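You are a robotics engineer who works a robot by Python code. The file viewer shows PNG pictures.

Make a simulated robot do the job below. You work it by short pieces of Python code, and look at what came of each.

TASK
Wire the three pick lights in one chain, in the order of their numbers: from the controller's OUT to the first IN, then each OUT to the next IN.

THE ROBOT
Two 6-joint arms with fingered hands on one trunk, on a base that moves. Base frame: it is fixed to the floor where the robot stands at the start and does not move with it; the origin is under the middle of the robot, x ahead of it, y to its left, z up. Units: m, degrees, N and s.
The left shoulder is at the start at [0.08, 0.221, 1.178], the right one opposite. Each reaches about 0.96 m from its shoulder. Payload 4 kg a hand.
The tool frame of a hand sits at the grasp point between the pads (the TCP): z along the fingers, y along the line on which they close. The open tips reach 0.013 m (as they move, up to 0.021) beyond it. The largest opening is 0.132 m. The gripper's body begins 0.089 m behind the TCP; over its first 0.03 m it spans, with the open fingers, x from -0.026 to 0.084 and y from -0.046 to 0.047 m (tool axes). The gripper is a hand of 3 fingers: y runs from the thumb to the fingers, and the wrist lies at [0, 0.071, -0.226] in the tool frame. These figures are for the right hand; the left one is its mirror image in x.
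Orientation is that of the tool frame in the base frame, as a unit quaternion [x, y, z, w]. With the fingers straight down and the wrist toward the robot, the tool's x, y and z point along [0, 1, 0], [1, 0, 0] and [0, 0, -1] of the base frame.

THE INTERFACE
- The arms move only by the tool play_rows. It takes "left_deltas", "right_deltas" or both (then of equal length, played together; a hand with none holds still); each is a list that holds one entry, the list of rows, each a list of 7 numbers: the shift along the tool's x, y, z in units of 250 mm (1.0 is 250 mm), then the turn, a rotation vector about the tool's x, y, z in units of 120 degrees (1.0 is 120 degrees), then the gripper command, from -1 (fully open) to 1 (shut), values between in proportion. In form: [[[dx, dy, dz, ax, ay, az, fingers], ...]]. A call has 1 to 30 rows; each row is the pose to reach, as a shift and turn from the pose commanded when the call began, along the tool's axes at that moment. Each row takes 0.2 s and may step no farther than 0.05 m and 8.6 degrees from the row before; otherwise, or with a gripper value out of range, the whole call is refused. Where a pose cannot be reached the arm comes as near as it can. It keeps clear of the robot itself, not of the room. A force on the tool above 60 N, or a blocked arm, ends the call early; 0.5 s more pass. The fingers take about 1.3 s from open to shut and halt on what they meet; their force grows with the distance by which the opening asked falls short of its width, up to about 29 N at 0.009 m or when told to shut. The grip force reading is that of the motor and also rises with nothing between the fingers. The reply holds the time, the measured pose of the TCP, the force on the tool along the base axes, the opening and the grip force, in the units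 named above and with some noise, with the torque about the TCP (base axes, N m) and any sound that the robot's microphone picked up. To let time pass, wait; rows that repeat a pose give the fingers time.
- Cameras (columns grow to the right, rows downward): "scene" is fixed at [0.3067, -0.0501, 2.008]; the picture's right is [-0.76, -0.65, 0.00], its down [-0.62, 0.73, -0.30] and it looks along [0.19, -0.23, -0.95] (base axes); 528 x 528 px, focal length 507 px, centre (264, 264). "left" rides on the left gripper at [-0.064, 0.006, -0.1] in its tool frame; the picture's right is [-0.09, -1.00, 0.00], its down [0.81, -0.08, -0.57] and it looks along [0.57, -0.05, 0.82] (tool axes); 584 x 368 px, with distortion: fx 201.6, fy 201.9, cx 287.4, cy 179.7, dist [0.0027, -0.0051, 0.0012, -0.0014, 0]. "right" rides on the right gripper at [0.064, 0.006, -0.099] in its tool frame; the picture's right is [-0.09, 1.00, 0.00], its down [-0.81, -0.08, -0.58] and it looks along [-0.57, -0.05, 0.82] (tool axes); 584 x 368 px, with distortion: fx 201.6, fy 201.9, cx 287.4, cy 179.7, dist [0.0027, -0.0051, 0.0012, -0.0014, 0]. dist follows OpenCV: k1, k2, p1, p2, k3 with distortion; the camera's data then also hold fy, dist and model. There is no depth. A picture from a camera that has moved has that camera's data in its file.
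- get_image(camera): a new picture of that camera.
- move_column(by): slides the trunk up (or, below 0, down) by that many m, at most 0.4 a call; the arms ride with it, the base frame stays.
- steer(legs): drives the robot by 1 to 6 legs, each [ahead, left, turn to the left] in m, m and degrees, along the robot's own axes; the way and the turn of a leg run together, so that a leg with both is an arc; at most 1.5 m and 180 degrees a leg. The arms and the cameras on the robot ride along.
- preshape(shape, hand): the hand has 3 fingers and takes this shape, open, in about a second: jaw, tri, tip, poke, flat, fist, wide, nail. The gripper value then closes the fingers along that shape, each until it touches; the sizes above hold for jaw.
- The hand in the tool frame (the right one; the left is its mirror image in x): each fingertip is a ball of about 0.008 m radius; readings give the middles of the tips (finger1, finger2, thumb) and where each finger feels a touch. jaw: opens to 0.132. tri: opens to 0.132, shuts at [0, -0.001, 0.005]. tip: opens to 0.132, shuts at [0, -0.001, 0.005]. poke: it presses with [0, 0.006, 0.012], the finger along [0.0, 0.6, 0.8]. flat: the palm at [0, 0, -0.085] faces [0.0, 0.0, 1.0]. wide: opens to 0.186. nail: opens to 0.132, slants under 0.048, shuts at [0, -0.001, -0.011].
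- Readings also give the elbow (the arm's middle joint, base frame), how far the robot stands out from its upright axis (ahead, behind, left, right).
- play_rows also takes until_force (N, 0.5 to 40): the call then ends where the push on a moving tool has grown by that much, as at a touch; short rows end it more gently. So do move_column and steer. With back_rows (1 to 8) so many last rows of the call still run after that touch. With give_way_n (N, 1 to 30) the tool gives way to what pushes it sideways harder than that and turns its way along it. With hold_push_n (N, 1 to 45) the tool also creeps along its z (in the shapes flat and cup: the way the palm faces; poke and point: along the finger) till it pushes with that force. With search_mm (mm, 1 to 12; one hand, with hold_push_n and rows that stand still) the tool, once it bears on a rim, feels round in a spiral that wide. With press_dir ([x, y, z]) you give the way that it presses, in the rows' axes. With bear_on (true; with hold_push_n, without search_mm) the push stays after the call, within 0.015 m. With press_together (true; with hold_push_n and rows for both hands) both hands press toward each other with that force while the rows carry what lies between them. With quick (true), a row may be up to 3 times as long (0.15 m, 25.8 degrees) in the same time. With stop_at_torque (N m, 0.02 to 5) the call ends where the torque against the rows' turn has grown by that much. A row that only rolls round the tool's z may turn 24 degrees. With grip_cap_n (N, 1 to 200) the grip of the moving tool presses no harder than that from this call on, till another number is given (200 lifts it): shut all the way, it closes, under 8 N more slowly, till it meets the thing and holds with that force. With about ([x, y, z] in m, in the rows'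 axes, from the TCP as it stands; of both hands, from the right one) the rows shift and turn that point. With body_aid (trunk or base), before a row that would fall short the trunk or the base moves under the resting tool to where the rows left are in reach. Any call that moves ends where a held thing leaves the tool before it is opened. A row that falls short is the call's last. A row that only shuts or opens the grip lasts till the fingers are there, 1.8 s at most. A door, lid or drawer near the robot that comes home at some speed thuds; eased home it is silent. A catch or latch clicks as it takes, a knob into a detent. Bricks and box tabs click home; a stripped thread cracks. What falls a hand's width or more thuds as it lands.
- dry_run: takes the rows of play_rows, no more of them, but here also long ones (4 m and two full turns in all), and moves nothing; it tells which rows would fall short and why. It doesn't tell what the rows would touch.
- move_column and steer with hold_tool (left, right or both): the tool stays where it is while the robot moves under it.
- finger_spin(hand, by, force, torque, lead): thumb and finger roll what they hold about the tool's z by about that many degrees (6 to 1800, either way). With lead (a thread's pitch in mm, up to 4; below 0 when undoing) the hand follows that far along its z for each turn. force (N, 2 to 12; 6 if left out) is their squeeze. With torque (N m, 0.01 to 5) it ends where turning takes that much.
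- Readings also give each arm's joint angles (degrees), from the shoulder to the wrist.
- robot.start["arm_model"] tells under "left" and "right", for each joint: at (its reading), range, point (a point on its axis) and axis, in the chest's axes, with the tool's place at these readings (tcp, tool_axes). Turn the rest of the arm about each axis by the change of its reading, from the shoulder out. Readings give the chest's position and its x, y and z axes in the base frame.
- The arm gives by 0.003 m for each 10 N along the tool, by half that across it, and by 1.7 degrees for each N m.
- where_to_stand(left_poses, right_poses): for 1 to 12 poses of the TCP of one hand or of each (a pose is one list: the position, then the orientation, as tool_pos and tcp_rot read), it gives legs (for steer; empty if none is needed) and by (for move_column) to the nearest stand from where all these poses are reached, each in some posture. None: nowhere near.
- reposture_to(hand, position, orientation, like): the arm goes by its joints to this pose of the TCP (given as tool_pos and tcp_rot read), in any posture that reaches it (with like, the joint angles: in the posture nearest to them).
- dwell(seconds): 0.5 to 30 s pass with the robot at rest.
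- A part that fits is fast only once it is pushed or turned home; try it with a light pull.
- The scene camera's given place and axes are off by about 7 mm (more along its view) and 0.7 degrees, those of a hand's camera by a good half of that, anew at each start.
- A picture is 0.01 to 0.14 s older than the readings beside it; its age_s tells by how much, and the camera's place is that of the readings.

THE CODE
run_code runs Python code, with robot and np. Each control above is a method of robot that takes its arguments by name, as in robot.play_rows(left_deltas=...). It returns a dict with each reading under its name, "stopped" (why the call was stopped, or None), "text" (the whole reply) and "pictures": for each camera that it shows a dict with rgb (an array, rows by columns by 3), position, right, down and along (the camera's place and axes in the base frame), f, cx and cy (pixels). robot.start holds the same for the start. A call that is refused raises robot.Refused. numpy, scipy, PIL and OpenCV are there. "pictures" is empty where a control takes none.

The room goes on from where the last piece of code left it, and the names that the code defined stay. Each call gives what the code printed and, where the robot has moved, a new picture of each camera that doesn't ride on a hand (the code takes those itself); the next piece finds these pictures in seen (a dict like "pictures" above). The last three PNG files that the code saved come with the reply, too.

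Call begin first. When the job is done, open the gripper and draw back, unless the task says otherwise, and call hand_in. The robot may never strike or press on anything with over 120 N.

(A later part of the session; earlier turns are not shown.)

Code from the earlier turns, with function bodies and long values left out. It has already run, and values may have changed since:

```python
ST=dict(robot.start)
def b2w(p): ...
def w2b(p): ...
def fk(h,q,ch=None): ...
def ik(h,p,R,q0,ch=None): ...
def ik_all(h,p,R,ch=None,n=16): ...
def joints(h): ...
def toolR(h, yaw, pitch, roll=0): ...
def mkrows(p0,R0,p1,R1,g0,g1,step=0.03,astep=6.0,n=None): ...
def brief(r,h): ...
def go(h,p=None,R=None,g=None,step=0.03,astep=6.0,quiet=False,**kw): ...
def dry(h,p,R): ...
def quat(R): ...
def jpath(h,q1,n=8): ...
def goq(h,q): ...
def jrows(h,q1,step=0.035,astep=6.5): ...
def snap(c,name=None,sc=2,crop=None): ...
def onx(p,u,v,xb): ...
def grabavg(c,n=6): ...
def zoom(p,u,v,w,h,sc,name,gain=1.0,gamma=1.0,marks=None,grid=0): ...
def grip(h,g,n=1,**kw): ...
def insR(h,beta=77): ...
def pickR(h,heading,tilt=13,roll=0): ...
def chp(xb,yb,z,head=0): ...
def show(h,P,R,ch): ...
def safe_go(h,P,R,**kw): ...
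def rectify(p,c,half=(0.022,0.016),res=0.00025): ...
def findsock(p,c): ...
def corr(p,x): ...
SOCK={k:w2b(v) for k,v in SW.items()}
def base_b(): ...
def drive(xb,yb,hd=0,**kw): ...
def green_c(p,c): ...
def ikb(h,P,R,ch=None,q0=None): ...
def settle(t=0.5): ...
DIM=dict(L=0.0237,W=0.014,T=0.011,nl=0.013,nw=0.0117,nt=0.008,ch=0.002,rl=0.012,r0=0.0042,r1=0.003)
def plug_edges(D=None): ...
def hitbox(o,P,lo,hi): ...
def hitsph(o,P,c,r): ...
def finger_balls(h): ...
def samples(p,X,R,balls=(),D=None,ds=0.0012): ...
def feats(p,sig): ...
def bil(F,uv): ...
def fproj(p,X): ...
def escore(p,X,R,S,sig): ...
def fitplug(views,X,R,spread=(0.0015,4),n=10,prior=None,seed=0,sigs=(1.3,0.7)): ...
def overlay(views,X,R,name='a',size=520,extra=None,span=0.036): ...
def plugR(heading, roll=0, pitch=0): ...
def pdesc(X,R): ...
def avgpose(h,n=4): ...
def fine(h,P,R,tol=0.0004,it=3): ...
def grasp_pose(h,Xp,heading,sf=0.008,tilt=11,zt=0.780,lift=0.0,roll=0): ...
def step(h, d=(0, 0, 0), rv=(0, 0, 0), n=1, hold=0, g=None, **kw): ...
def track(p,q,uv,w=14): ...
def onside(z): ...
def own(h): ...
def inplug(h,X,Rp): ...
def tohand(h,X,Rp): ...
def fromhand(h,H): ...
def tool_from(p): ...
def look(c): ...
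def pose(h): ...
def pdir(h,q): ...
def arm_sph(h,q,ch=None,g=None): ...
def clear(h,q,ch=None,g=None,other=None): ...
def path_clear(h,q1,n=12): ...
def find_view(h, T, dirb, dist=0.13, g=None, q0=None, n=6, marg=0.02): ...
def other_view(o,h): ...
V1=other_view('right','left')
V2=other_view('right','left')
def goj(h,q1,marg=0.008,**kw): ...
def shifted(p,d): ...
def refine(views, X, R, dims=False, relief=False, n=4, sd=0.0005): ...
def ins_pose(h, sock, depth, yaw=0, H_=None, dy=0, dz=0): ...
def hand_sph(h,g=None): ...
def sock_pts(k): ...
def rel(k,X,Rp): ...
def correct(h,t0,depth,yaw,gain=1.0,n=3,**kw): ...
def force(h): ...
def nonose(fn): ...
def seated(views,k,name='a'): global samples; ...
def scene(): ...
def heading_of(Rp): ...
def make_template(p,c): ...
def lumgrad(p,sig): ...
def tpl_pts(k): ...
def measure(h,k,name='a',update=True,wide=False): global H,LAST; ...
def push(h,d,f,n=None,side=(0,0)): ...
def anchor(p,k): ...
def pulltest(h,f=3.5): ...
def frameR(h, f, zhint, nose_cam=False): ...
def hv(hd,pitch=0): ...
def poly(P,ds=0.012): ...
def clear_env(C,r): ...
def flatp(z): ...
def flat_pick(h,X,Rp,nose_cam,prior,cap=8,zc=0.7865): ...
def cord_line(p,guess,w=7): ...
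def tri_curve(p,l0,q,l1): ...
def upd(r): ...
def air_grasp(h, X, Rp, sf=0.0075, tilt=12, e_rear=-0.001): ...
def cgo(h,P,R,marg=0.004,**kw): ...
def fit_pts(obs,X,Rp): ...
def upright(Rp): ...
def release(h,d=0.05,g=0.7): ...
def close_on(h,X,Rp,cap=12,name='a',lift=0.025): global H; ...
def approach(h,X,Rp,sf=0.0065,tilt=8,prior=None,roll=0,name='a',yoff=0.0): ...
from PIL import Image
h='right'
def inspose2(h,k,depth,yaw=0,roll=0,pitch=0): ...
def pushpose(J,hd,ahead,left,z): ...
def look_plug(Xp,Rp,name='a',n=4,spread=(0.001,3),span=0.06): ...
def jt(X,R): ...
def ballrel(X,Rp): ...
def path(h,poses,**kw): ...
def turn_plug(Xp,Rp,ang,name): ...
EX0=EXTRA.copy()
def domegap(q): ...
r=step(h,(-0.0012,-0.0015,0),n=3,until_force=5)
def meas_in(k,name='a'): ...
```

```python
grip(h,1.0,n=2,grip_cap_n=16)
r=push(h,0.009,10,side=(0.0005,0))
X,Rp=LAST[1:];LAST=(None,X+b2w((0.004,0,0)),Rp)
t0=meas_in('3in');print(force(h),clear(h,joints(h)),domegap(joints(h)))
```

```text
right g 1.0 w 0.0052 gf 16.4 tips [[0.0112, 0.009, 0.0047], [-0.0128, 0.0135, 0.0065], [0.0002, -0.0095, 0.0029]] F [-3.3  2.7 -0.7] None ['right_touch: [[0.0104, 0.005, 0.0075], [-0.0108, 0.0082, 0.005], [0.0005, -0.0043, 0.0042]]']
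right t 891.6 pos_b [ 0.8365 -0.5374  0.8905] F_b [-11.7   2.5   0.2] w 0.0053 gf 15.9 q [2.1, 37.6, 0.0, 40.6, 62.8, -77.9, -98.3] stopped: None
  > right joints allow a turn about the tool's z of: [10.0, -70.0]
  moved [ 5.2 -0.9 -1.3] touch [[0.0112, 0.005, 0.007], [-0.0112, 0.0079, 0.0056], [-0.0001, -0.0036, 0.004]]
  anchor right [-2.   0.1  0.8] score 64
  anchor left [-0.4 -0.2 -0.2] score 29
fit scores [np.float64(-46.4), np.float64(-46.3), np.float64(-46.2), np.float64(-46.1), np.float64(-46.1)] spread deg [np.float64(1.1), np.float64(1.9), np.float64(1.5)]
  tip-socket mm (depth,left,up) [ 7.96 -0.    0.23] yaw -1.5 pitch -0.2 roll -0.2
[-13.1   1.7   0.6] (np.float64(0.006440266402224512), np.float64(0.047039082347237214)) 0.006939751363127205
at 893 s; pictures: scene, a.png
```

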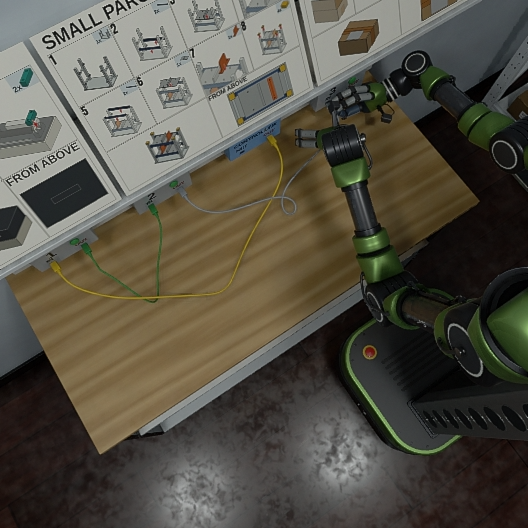

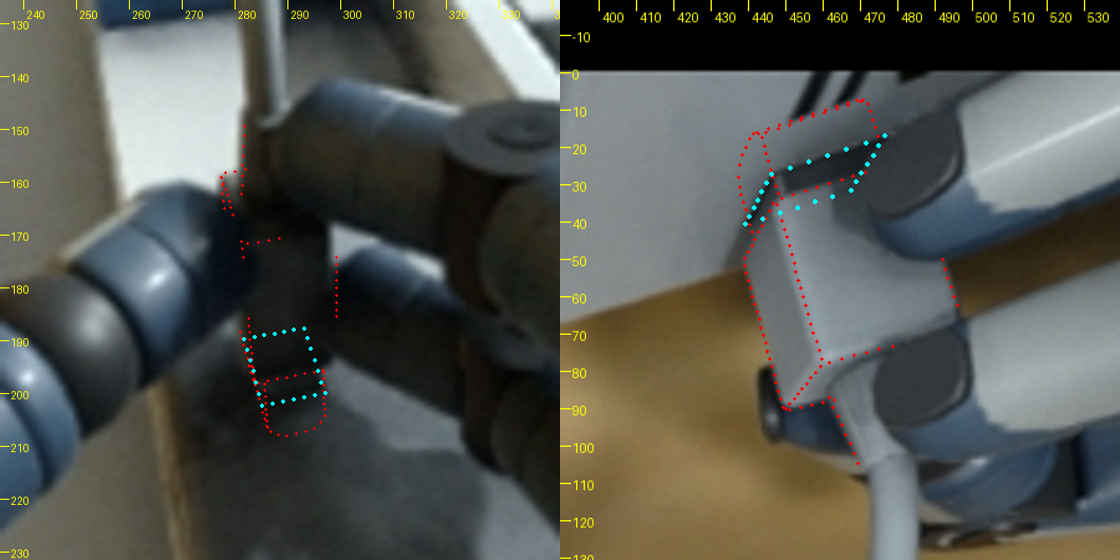

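```python
r=push(h,0.005,7)
X,Rp=LAST[1:];LAST=(None,X+b2w((0.004,0,0)),Rp)
t0=meas_in('3in');print(force(h),clear(h,joints(h)),domegap(joints(h)))
```

```text
right t 894.1 pos_b [ 0.8407 -0.5368  0.8907] F_b [-15.8   0.5   0.8] w 0.0053 gf 16.5 q [2.1, 39.3, 0.0, 37.5, 63.1, -77.3, -99.6] stopped: None
  > right joints allow a turn about the tool's z of: [10.0, -70.0] | heard: snap
  moved [4.  0.6 0.2] touch [[0.0106, 0.005, 0.0061], [-0.0112, 0.008, 0.0037], [0.0004, -0.0043, 0.0034]]
  anchor right [-1.3 -0.4  0.6] score 43
  anchor left [-0.4 -0.2 -0.2] score 16
fit scores [np.float64(-40.7), np.float64(-40.3), np.float64(-40.3), np.float64(-40.2), np.float64(-39.9)] spread deg [np.float64(0.4), np.float64(0.3), np.float64(0.3)]
  tip-socket mm (depth,left,up) [12.27  0.06 -0.15] yaw -0.7 pitch -0.4 roll -3.1
[-15.6  -0.6   1.1] (np.float64(0.0006963274880316204), np.float64(0.05016508912078292)) 0.0011327157540888134
at 895 s; pictures: scene, a.png
```

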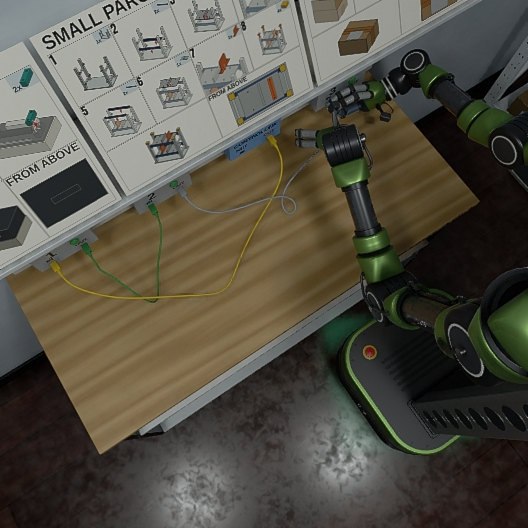

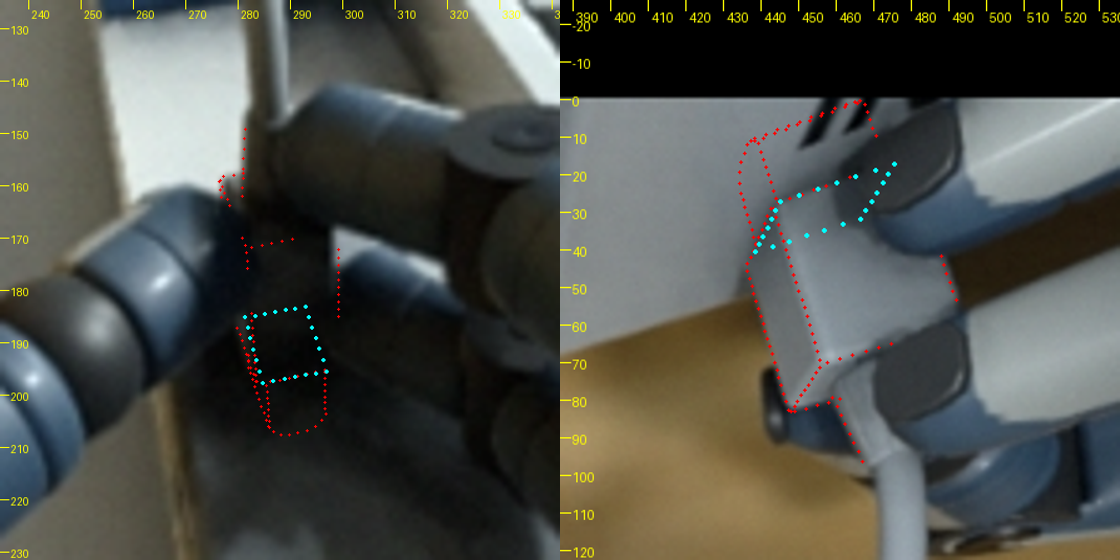

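```python
step(h,(-0.003,0,0),n=3);print(force(h))
pulltest(h,3.0)
grip(h,0.7)
r=step(h,(-0.004,0,0),(0,0,-2),n=4,until_force=5);print(domegap(joints(h)))
tp,tR=pose(h);v=w2b(-tR[:,2])*0.04+[-0.008,0,0];v[2]=-0.001;print(v)
q,e=ik(h,tp+b2w(v),tR,joints(h));print(clear(h,q),domegap(q))
r=step(h,v,n=8,until_force=6);brief(r,h);settle()
V=anchor(look('left'),'3in');A=anchor(own(h),'3in');seated([V,A],'3in')
Image.fromarray(V['rgb']).resize((1168,736),Image.LANCZOS).save('v.png')
```

```text
[-10.2   0.    1.1]
pull (N, mm): [(-6.8, -0.9), (-3.3, -1.1), (-1.0, -1.4), (-0.7, -1.4), (2.3, -1.7), (4.7, -1.7)]
rest [ 4.4  3.7 -1.4]
right g 0.7 w 0.0212 gf 0.0 tips [[0.0119, 0.018, 0.0054], [-0.0122, 0.0178, 0.0051], [0.0, -0.0208, 0.0039]] F [0.6 0.1 0.1] None []
0.011112014137311168
[-0.0157 -0.0385 -0.001 ]
(np.float64(0.02167456089544629), np.float64(0.07642148638143252)) 0.02070056817177398
right t 908.0 pos_b [ 0.8181 -0.5766  0.8898] F_b [ 0.1 -0.4  0.5] w 0.0199 gf 0.2 q [6.0, 30.7, 0.0, 52.8, 61.8, -81.6, -94.1] stopped: None
  > right joints allow a turn about the tool's z of: [30.0, -70.0]
  anchor left [-0.4 -0.2 -0.2] score 15
  anchor right [-0.5  0.4  1.2] score 138
fit scores [np.float64(-54.9), np.float64(-54.9), np.float64(-54.9), np.float64(-54.9)] spread deg [np.float64(0.2), np.float64(0.1), np.float64(0.2)]
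refine -55.0 view shifts px [0.1 0.1] 
  tip-socket mm (depth,left,up) [11.86 -0.34 -0.52] yaw -1.1 pitch -0.2 roll -0.0
at 909 s; pictures: scene, a.png, v.png
```

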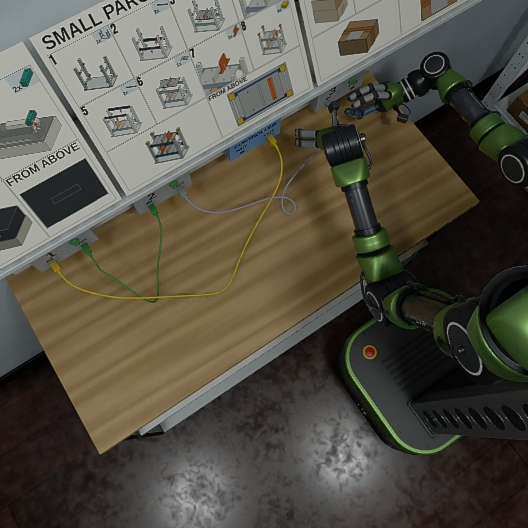

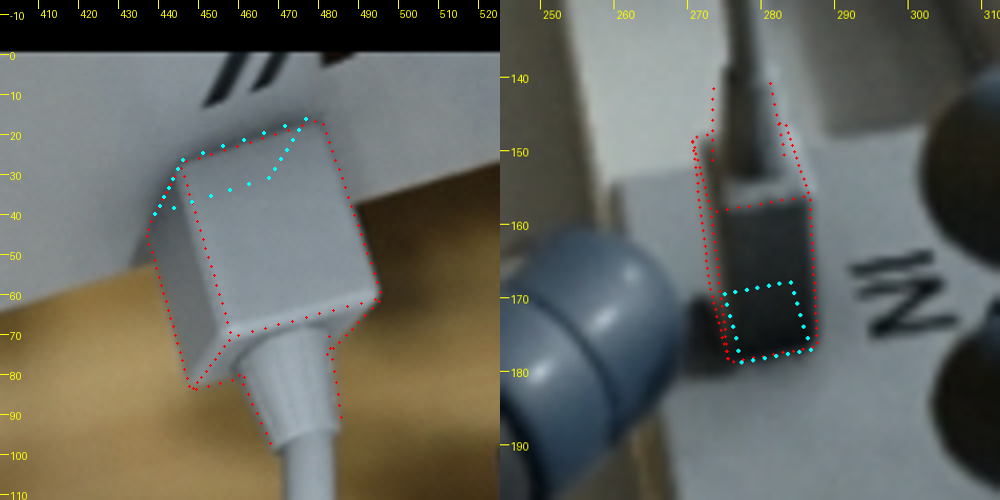

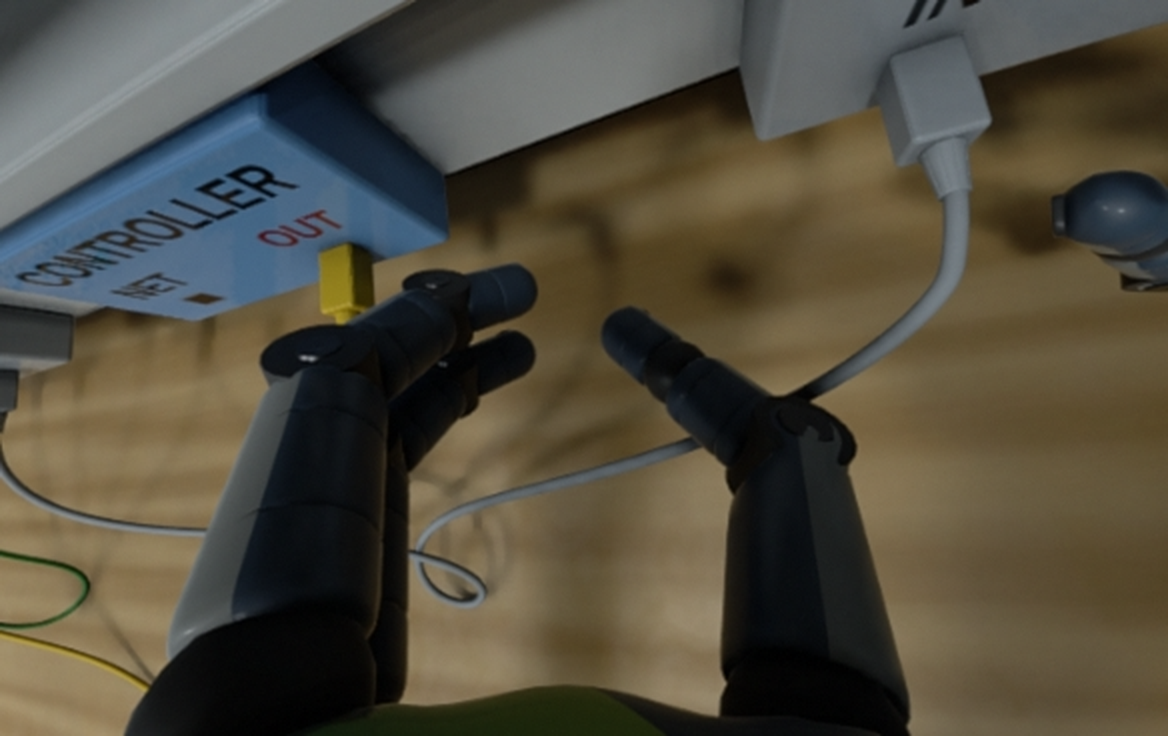

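```python
tp,tR=pose(h)
r=cgo(h,tp+b2w((-0.05,-0.02,0.02)),tR,step=0.015,until_force=6)
tp,tR=pose(h)
r=cgo(h,tp+b2w((-0.13,0.0,0.07)),tR,step=0.03,until_force=6)
tp,tR=pose('left')
r=cgo('left',tp+b2w((-0.03,0.0,0.045)),tR,step=0.015,until_force=6)
tp,tR=pose('left')
r=cgo('left',tp+b2w((-0.09,0.02,0.05)),tR,step=0.02,until_force=6)
settle()
V=look('left');Image.fromarray(V['rgb']).resize((1168,736),Image.LANCZOS).save('v.png')
S=scene();Image.fromarray(S['rgb']).resize((1056,1056),Image.LANCZOS).save('s.png')
```

```text
right t 911.5 pos_b [ 0.7669 -0.5974  0.9098] F_b [-0.5  0.2  0.1] w 0.0199 gf 0.1 q [8.9, 20.8, 0.0, 71.7, 61.1, -88.5, -87.5] stopped: None
  > right joints allow a turn about the tool's z of: [50.0, -80.0]
right t 917.9 pos_b [ 0.6374 -0.5983  0.9816] F_b [-0.2  0.1 -0.7] w 0.0199 gf 0.2 q [12.1, 1.9, 0.0, 108.5, 62.8, -99.6, -73.1] stopped: None
  > right joints allow a turn about the tool's z of: [30.0, -90.0]
left t 920.5 pos_b [ 0.7811 -0.4309  0.9375] F_b [0.2 0.3 0.9] w 0.0185 gf 0.1 q [-12.5, 15.8, 0.0, 111.5, -158.4, 94.4, -103.6] stopped: None
  > left joints allow a turn about the tool's z of: [20.0, -50.0]
left t 925.2 pos_b [ 0.691  -0.4097  0.9873] F_b [-0.4  0.3  0.7] w 0.0185 gf 0.0 q [-12.5, 8.8, 0.0, 132.0, -157.5, 107.0, -98.5] stopped: None
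  > left joints allow a turn about the tool's z of: [10.0, -50.0]
at 926 s; pictures: scene, v.png, s.png
```

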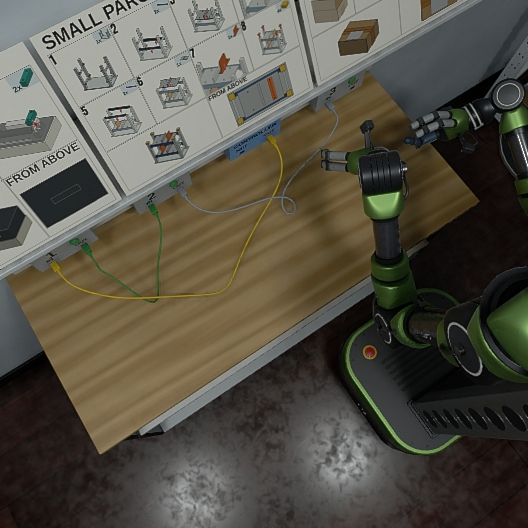

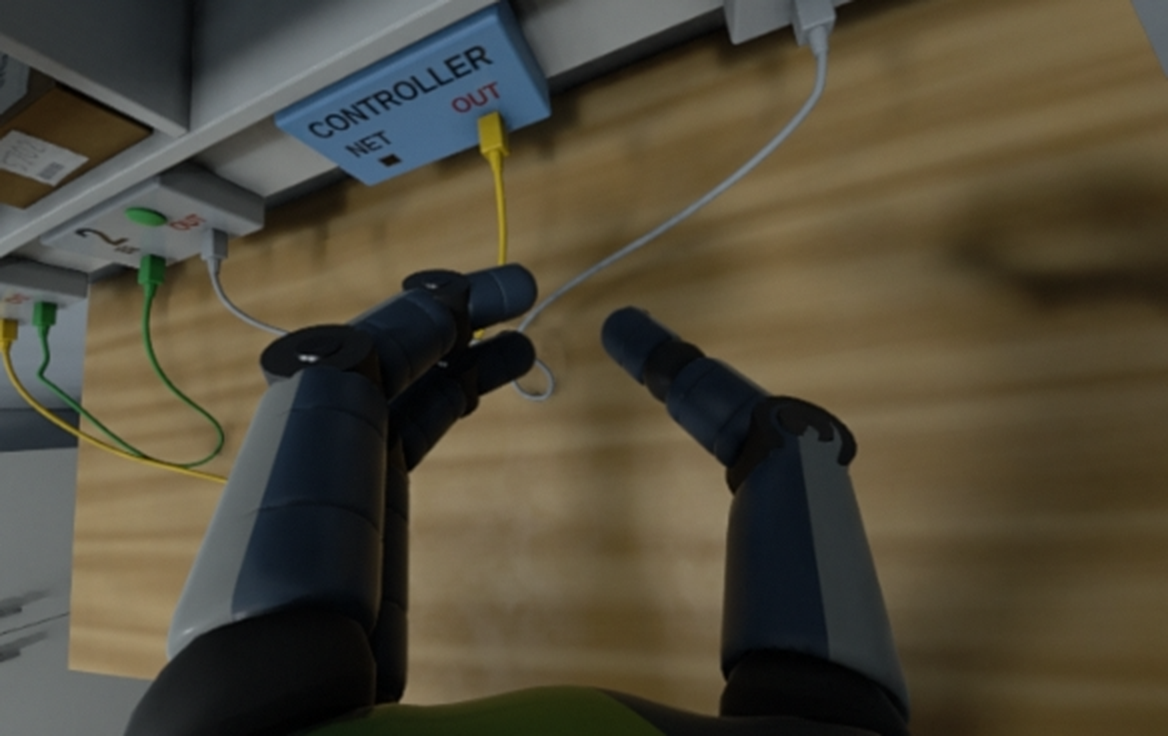

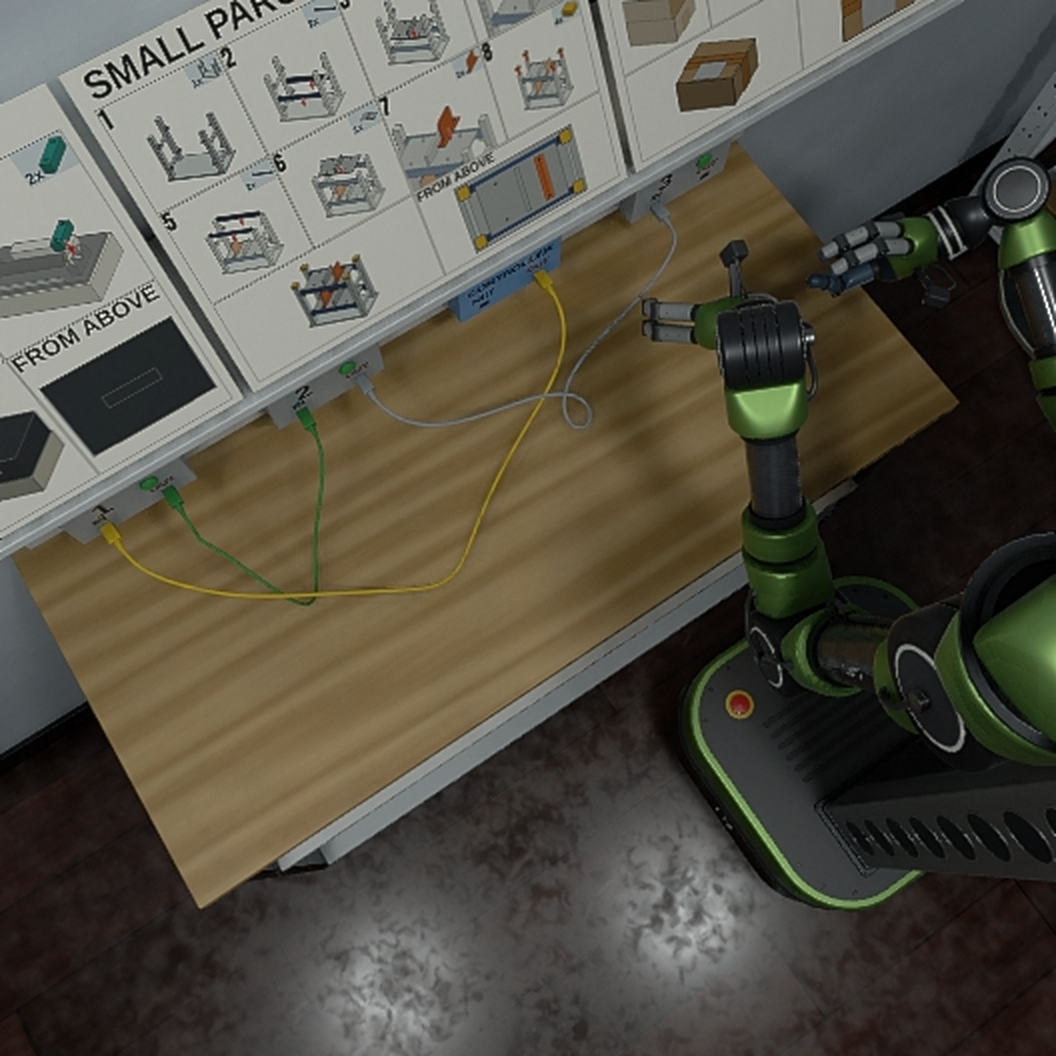

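```python
V1=anchor(look('left'),'cout')
EXTRA=np.r_[EX0,poly([[0.86,-0.528,0.894],[0.82,-0.528,0.893],[0.78,-0.50,0.875],[0.73,-0.40,0.83],[0.69,-0.31,0.81],[0.73,-0.2,0.83],[0.78,-0.11,0.87]])]
tp,tR=pose('left')
r=cgo('left',tp+b2w((0.06,0.10,-0.03)),tR,step=0.02,until_force=5,marg=0.02)
settle();V2=anchor(look('left'),'cout')
seated([V2,V1],'cout')
Image.fromarray(V2['rgb']).resize((1168,736),Image.LANCZOS).save('v.png')
```

```text
Traceback (most recent call last):
  File "code175", line 1, in <module>
    V1=anchor(look('left'),'cout')
  File "code67", line 4, in anchor
    P,N=tpl_pts(k);m=(P-p['position'])@p['along']>0.03
        ~~~~~~~^^^
  File "code65", line 19, in tpl_pts
    def tpl_pts(k): return (SOCK[k[0]+'in']+TPL[0])@RB.T,TPL[1]@RB.T
                            ~~~~^^^^^^^^^^^
KeyError: 'cin'
at 926 s; pictures: none, as the robot has not moved
```

```python
V1=look('left')
EXTRA=np.r_[EX0,poly([[0.86,-0.528,0.894],[0.82,-0.528,0.893],[0.78,-0.50,0.875],[0.73,-0.40,0.83],[0.69,-0.31,0.81],[0.73,-0.2,0.83],[0.78,-0.11,0.87]])]
tp,tR=pose('left')
r=cgo('left',tp+b2w((0.07,0.12,-0.02)),tR,step=0.02,until_force=5,marg=0.02)
settle();V2=look('left')
seated([V2,V1],'cout')
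Image.fromarray(V2['rgb']).resize((1168,736),Image.LANCZOS).save('v.png')
```

```text
left t 931.7 pos_b [ 0.7616 -0.289   0.968 ] F_b [ 0.5 -0.8 -0.2] w 0.0185 gf 0.0 q [6.6, 14.7, 0.0, 119.1, -147.8, 106.7, -113.8] stopped: None
  > left joints allow a turn about the tool's z of: [10.0, -90.0]
fit scores [np.float64(-57.4), np.float64(-57.4), np.float64(-57.4), np.float64(-57.4)] spread deg [np.float64(0.1), np.float64(0.1), np.float64(0.2)]
refine -57.4 view shifts px [0.  0.1] 
  tip-socket mm (depth,left,up) [13.11  1.43  2.15] yaw -0.1 pitch 5.7 roll 1.9
at 932 s; pictures: scene, a.png, v.png
```

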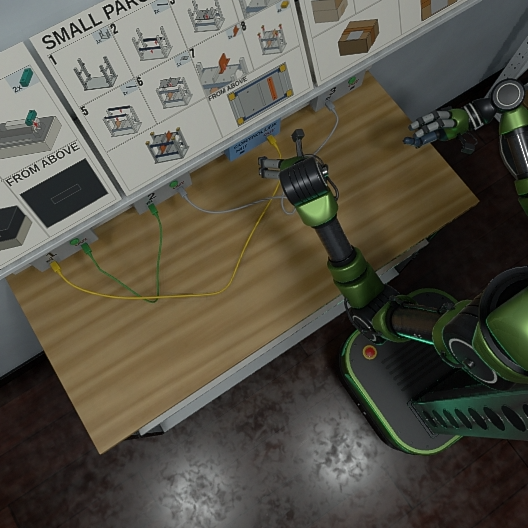

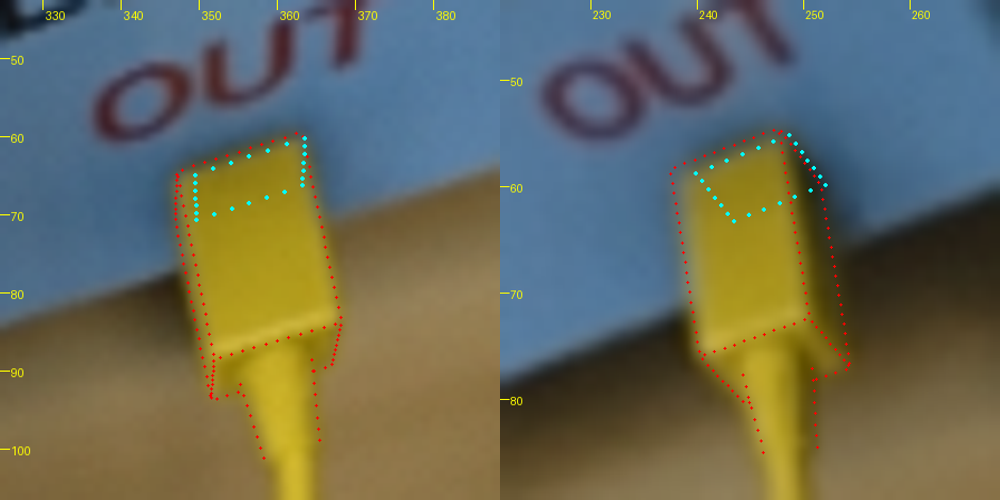

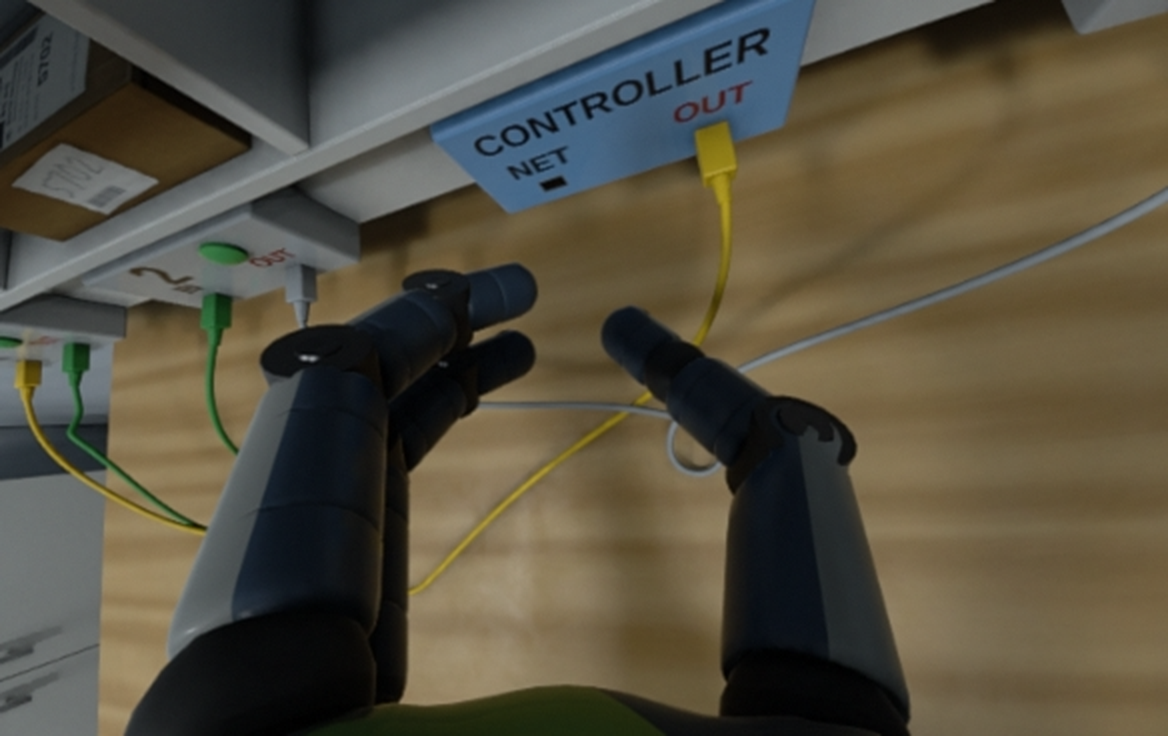

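```python
tp,tR=pose('left')
r=cgo('left',tp+b2w((-0.13,0.03,0.02)),tR,step=0.03,until_force=6)
r=upd(robot.move_column(by=0.08))
r=drive(0.0,-0.25)
grip('left',-1);grip('right',-1)
r=upd(robot.dwell(seconds=4));print([l for l in r['text'].split('\n') if 'heard' in l or 'touch' in l])
print(w2b(pose('left')[0]),w2b(pose('right')[0]),force('left'),force('right'))
S=scene();Image.fromarray(S['rgb']).resize((1056,1056),Image.LANCZOS).save('s.png')
Image.fromarray(S['rgb']).crop((20,50,400,330)).resize((1330,980),Image.LANCZOS).save('z.png')
```

```text
NOT MOVED, reach [  15.   -0.    0.  141. -142.  115. -114.] 0.00785182007893952
base (array([ 0.0008, -0.2535]), -0.05000000000000071) None stands out [0.657, 0.29, 0.321, 0.358] chest z 1.375
left g -1 w 0.1311 gf 0.1 tips [[-0.0119, 0.0743, 0.0046], [0.0122, 0.0741, 0.0057], [0.0, -0.0753, 0.0038]] F [-0.   0.1 -0.4] None []
right g -1 w 0.1307 gf 0.2 tips [[0.0115, 0.0737, 0.0052], [-0.0118, 0.0743, 0.0046], [0.0001, -0.0752, 0.0036]] F [0.5 0.2 0.3] None []
[]
[ 0.6282 -0.0175  1.0468] [ 0.5055 -0.3255  1.059 ] [ 0.9 -0.3  0.4] [ 0.4 -0.3 -1.2]
at 945 s; pictures: scene, s.png, z.png
```

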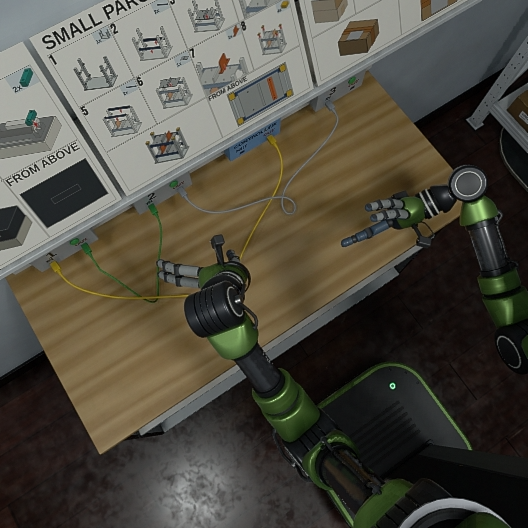

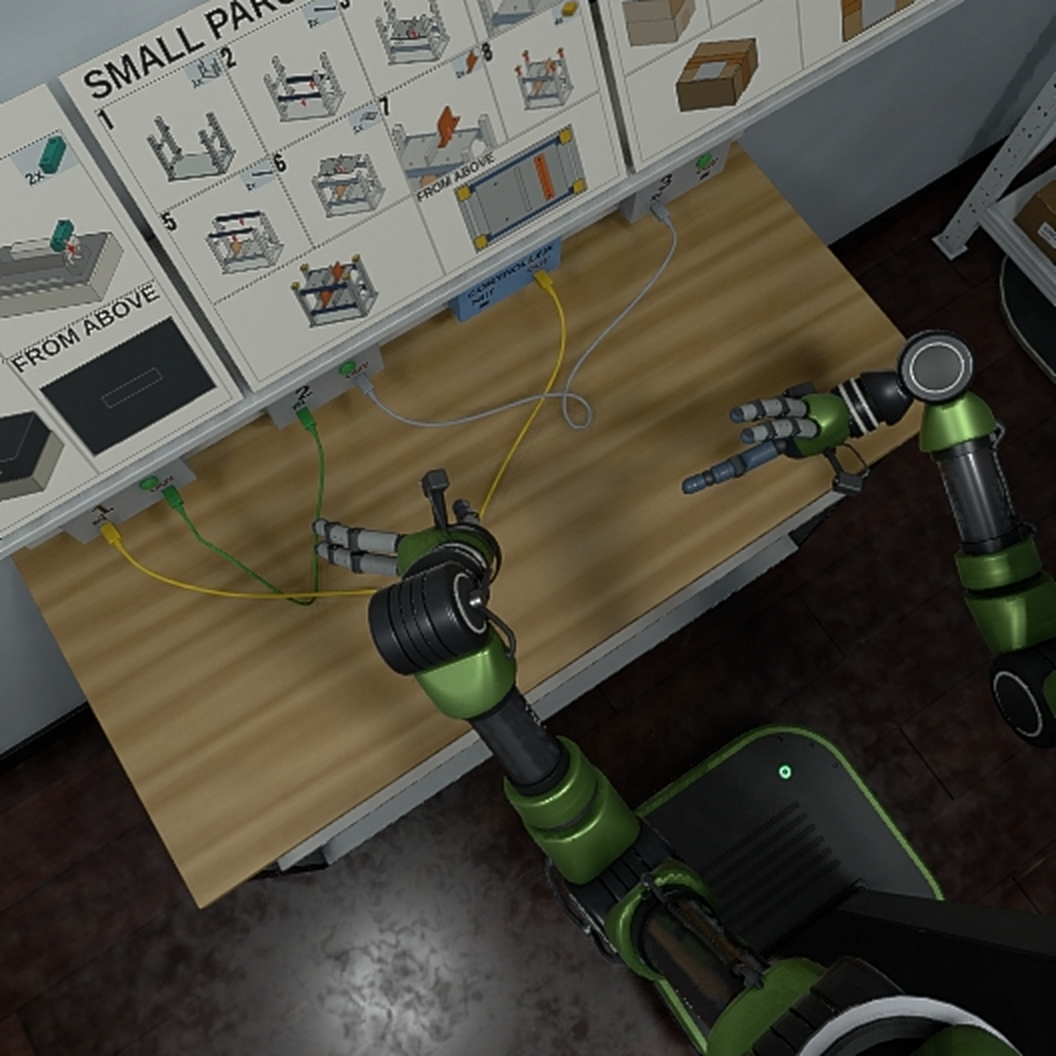

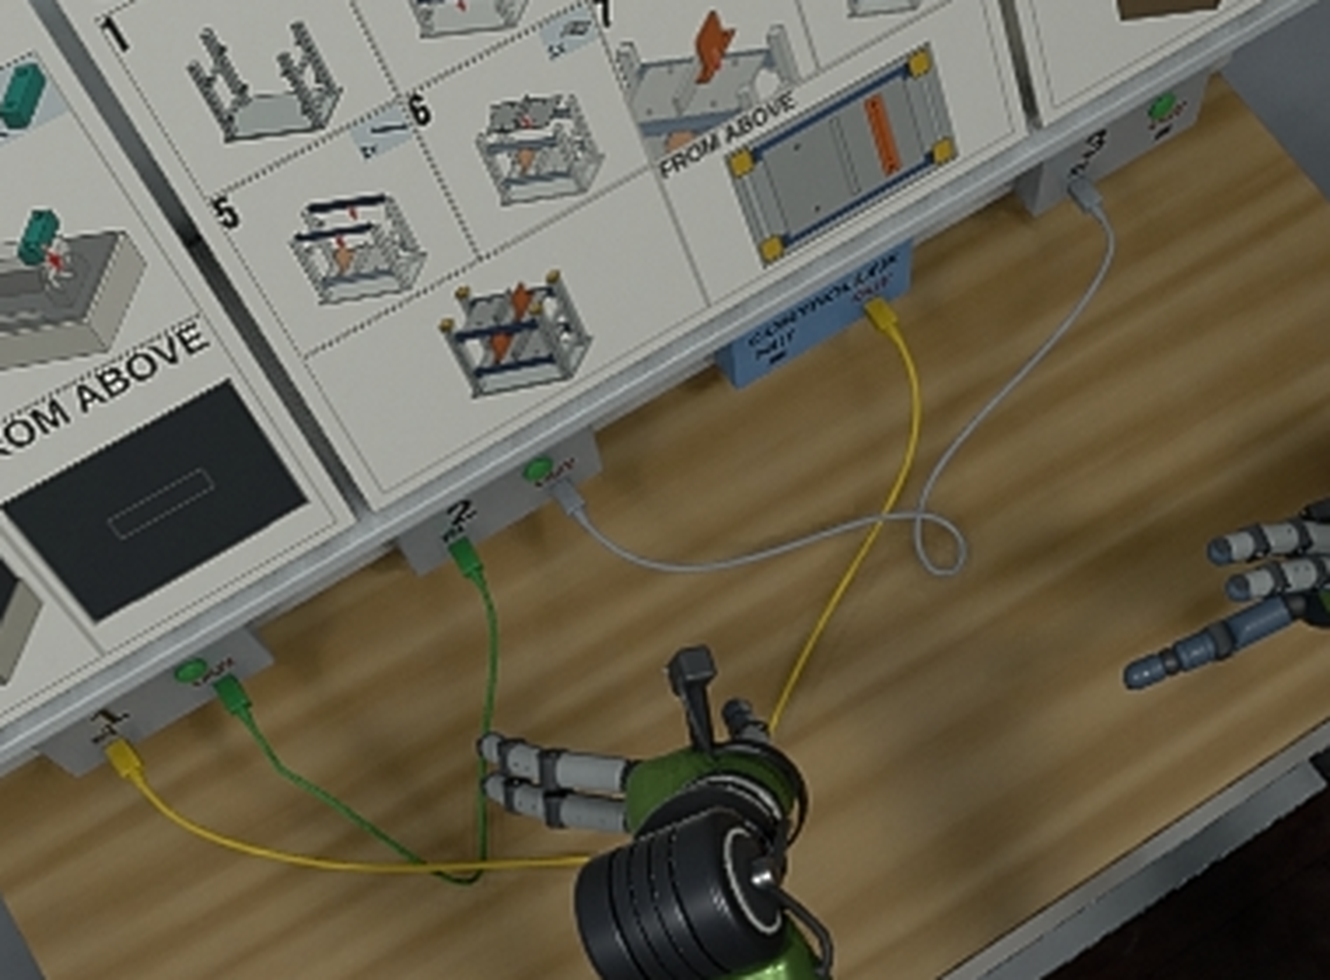

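Request:
hand_in()

```text
Handed in.
```

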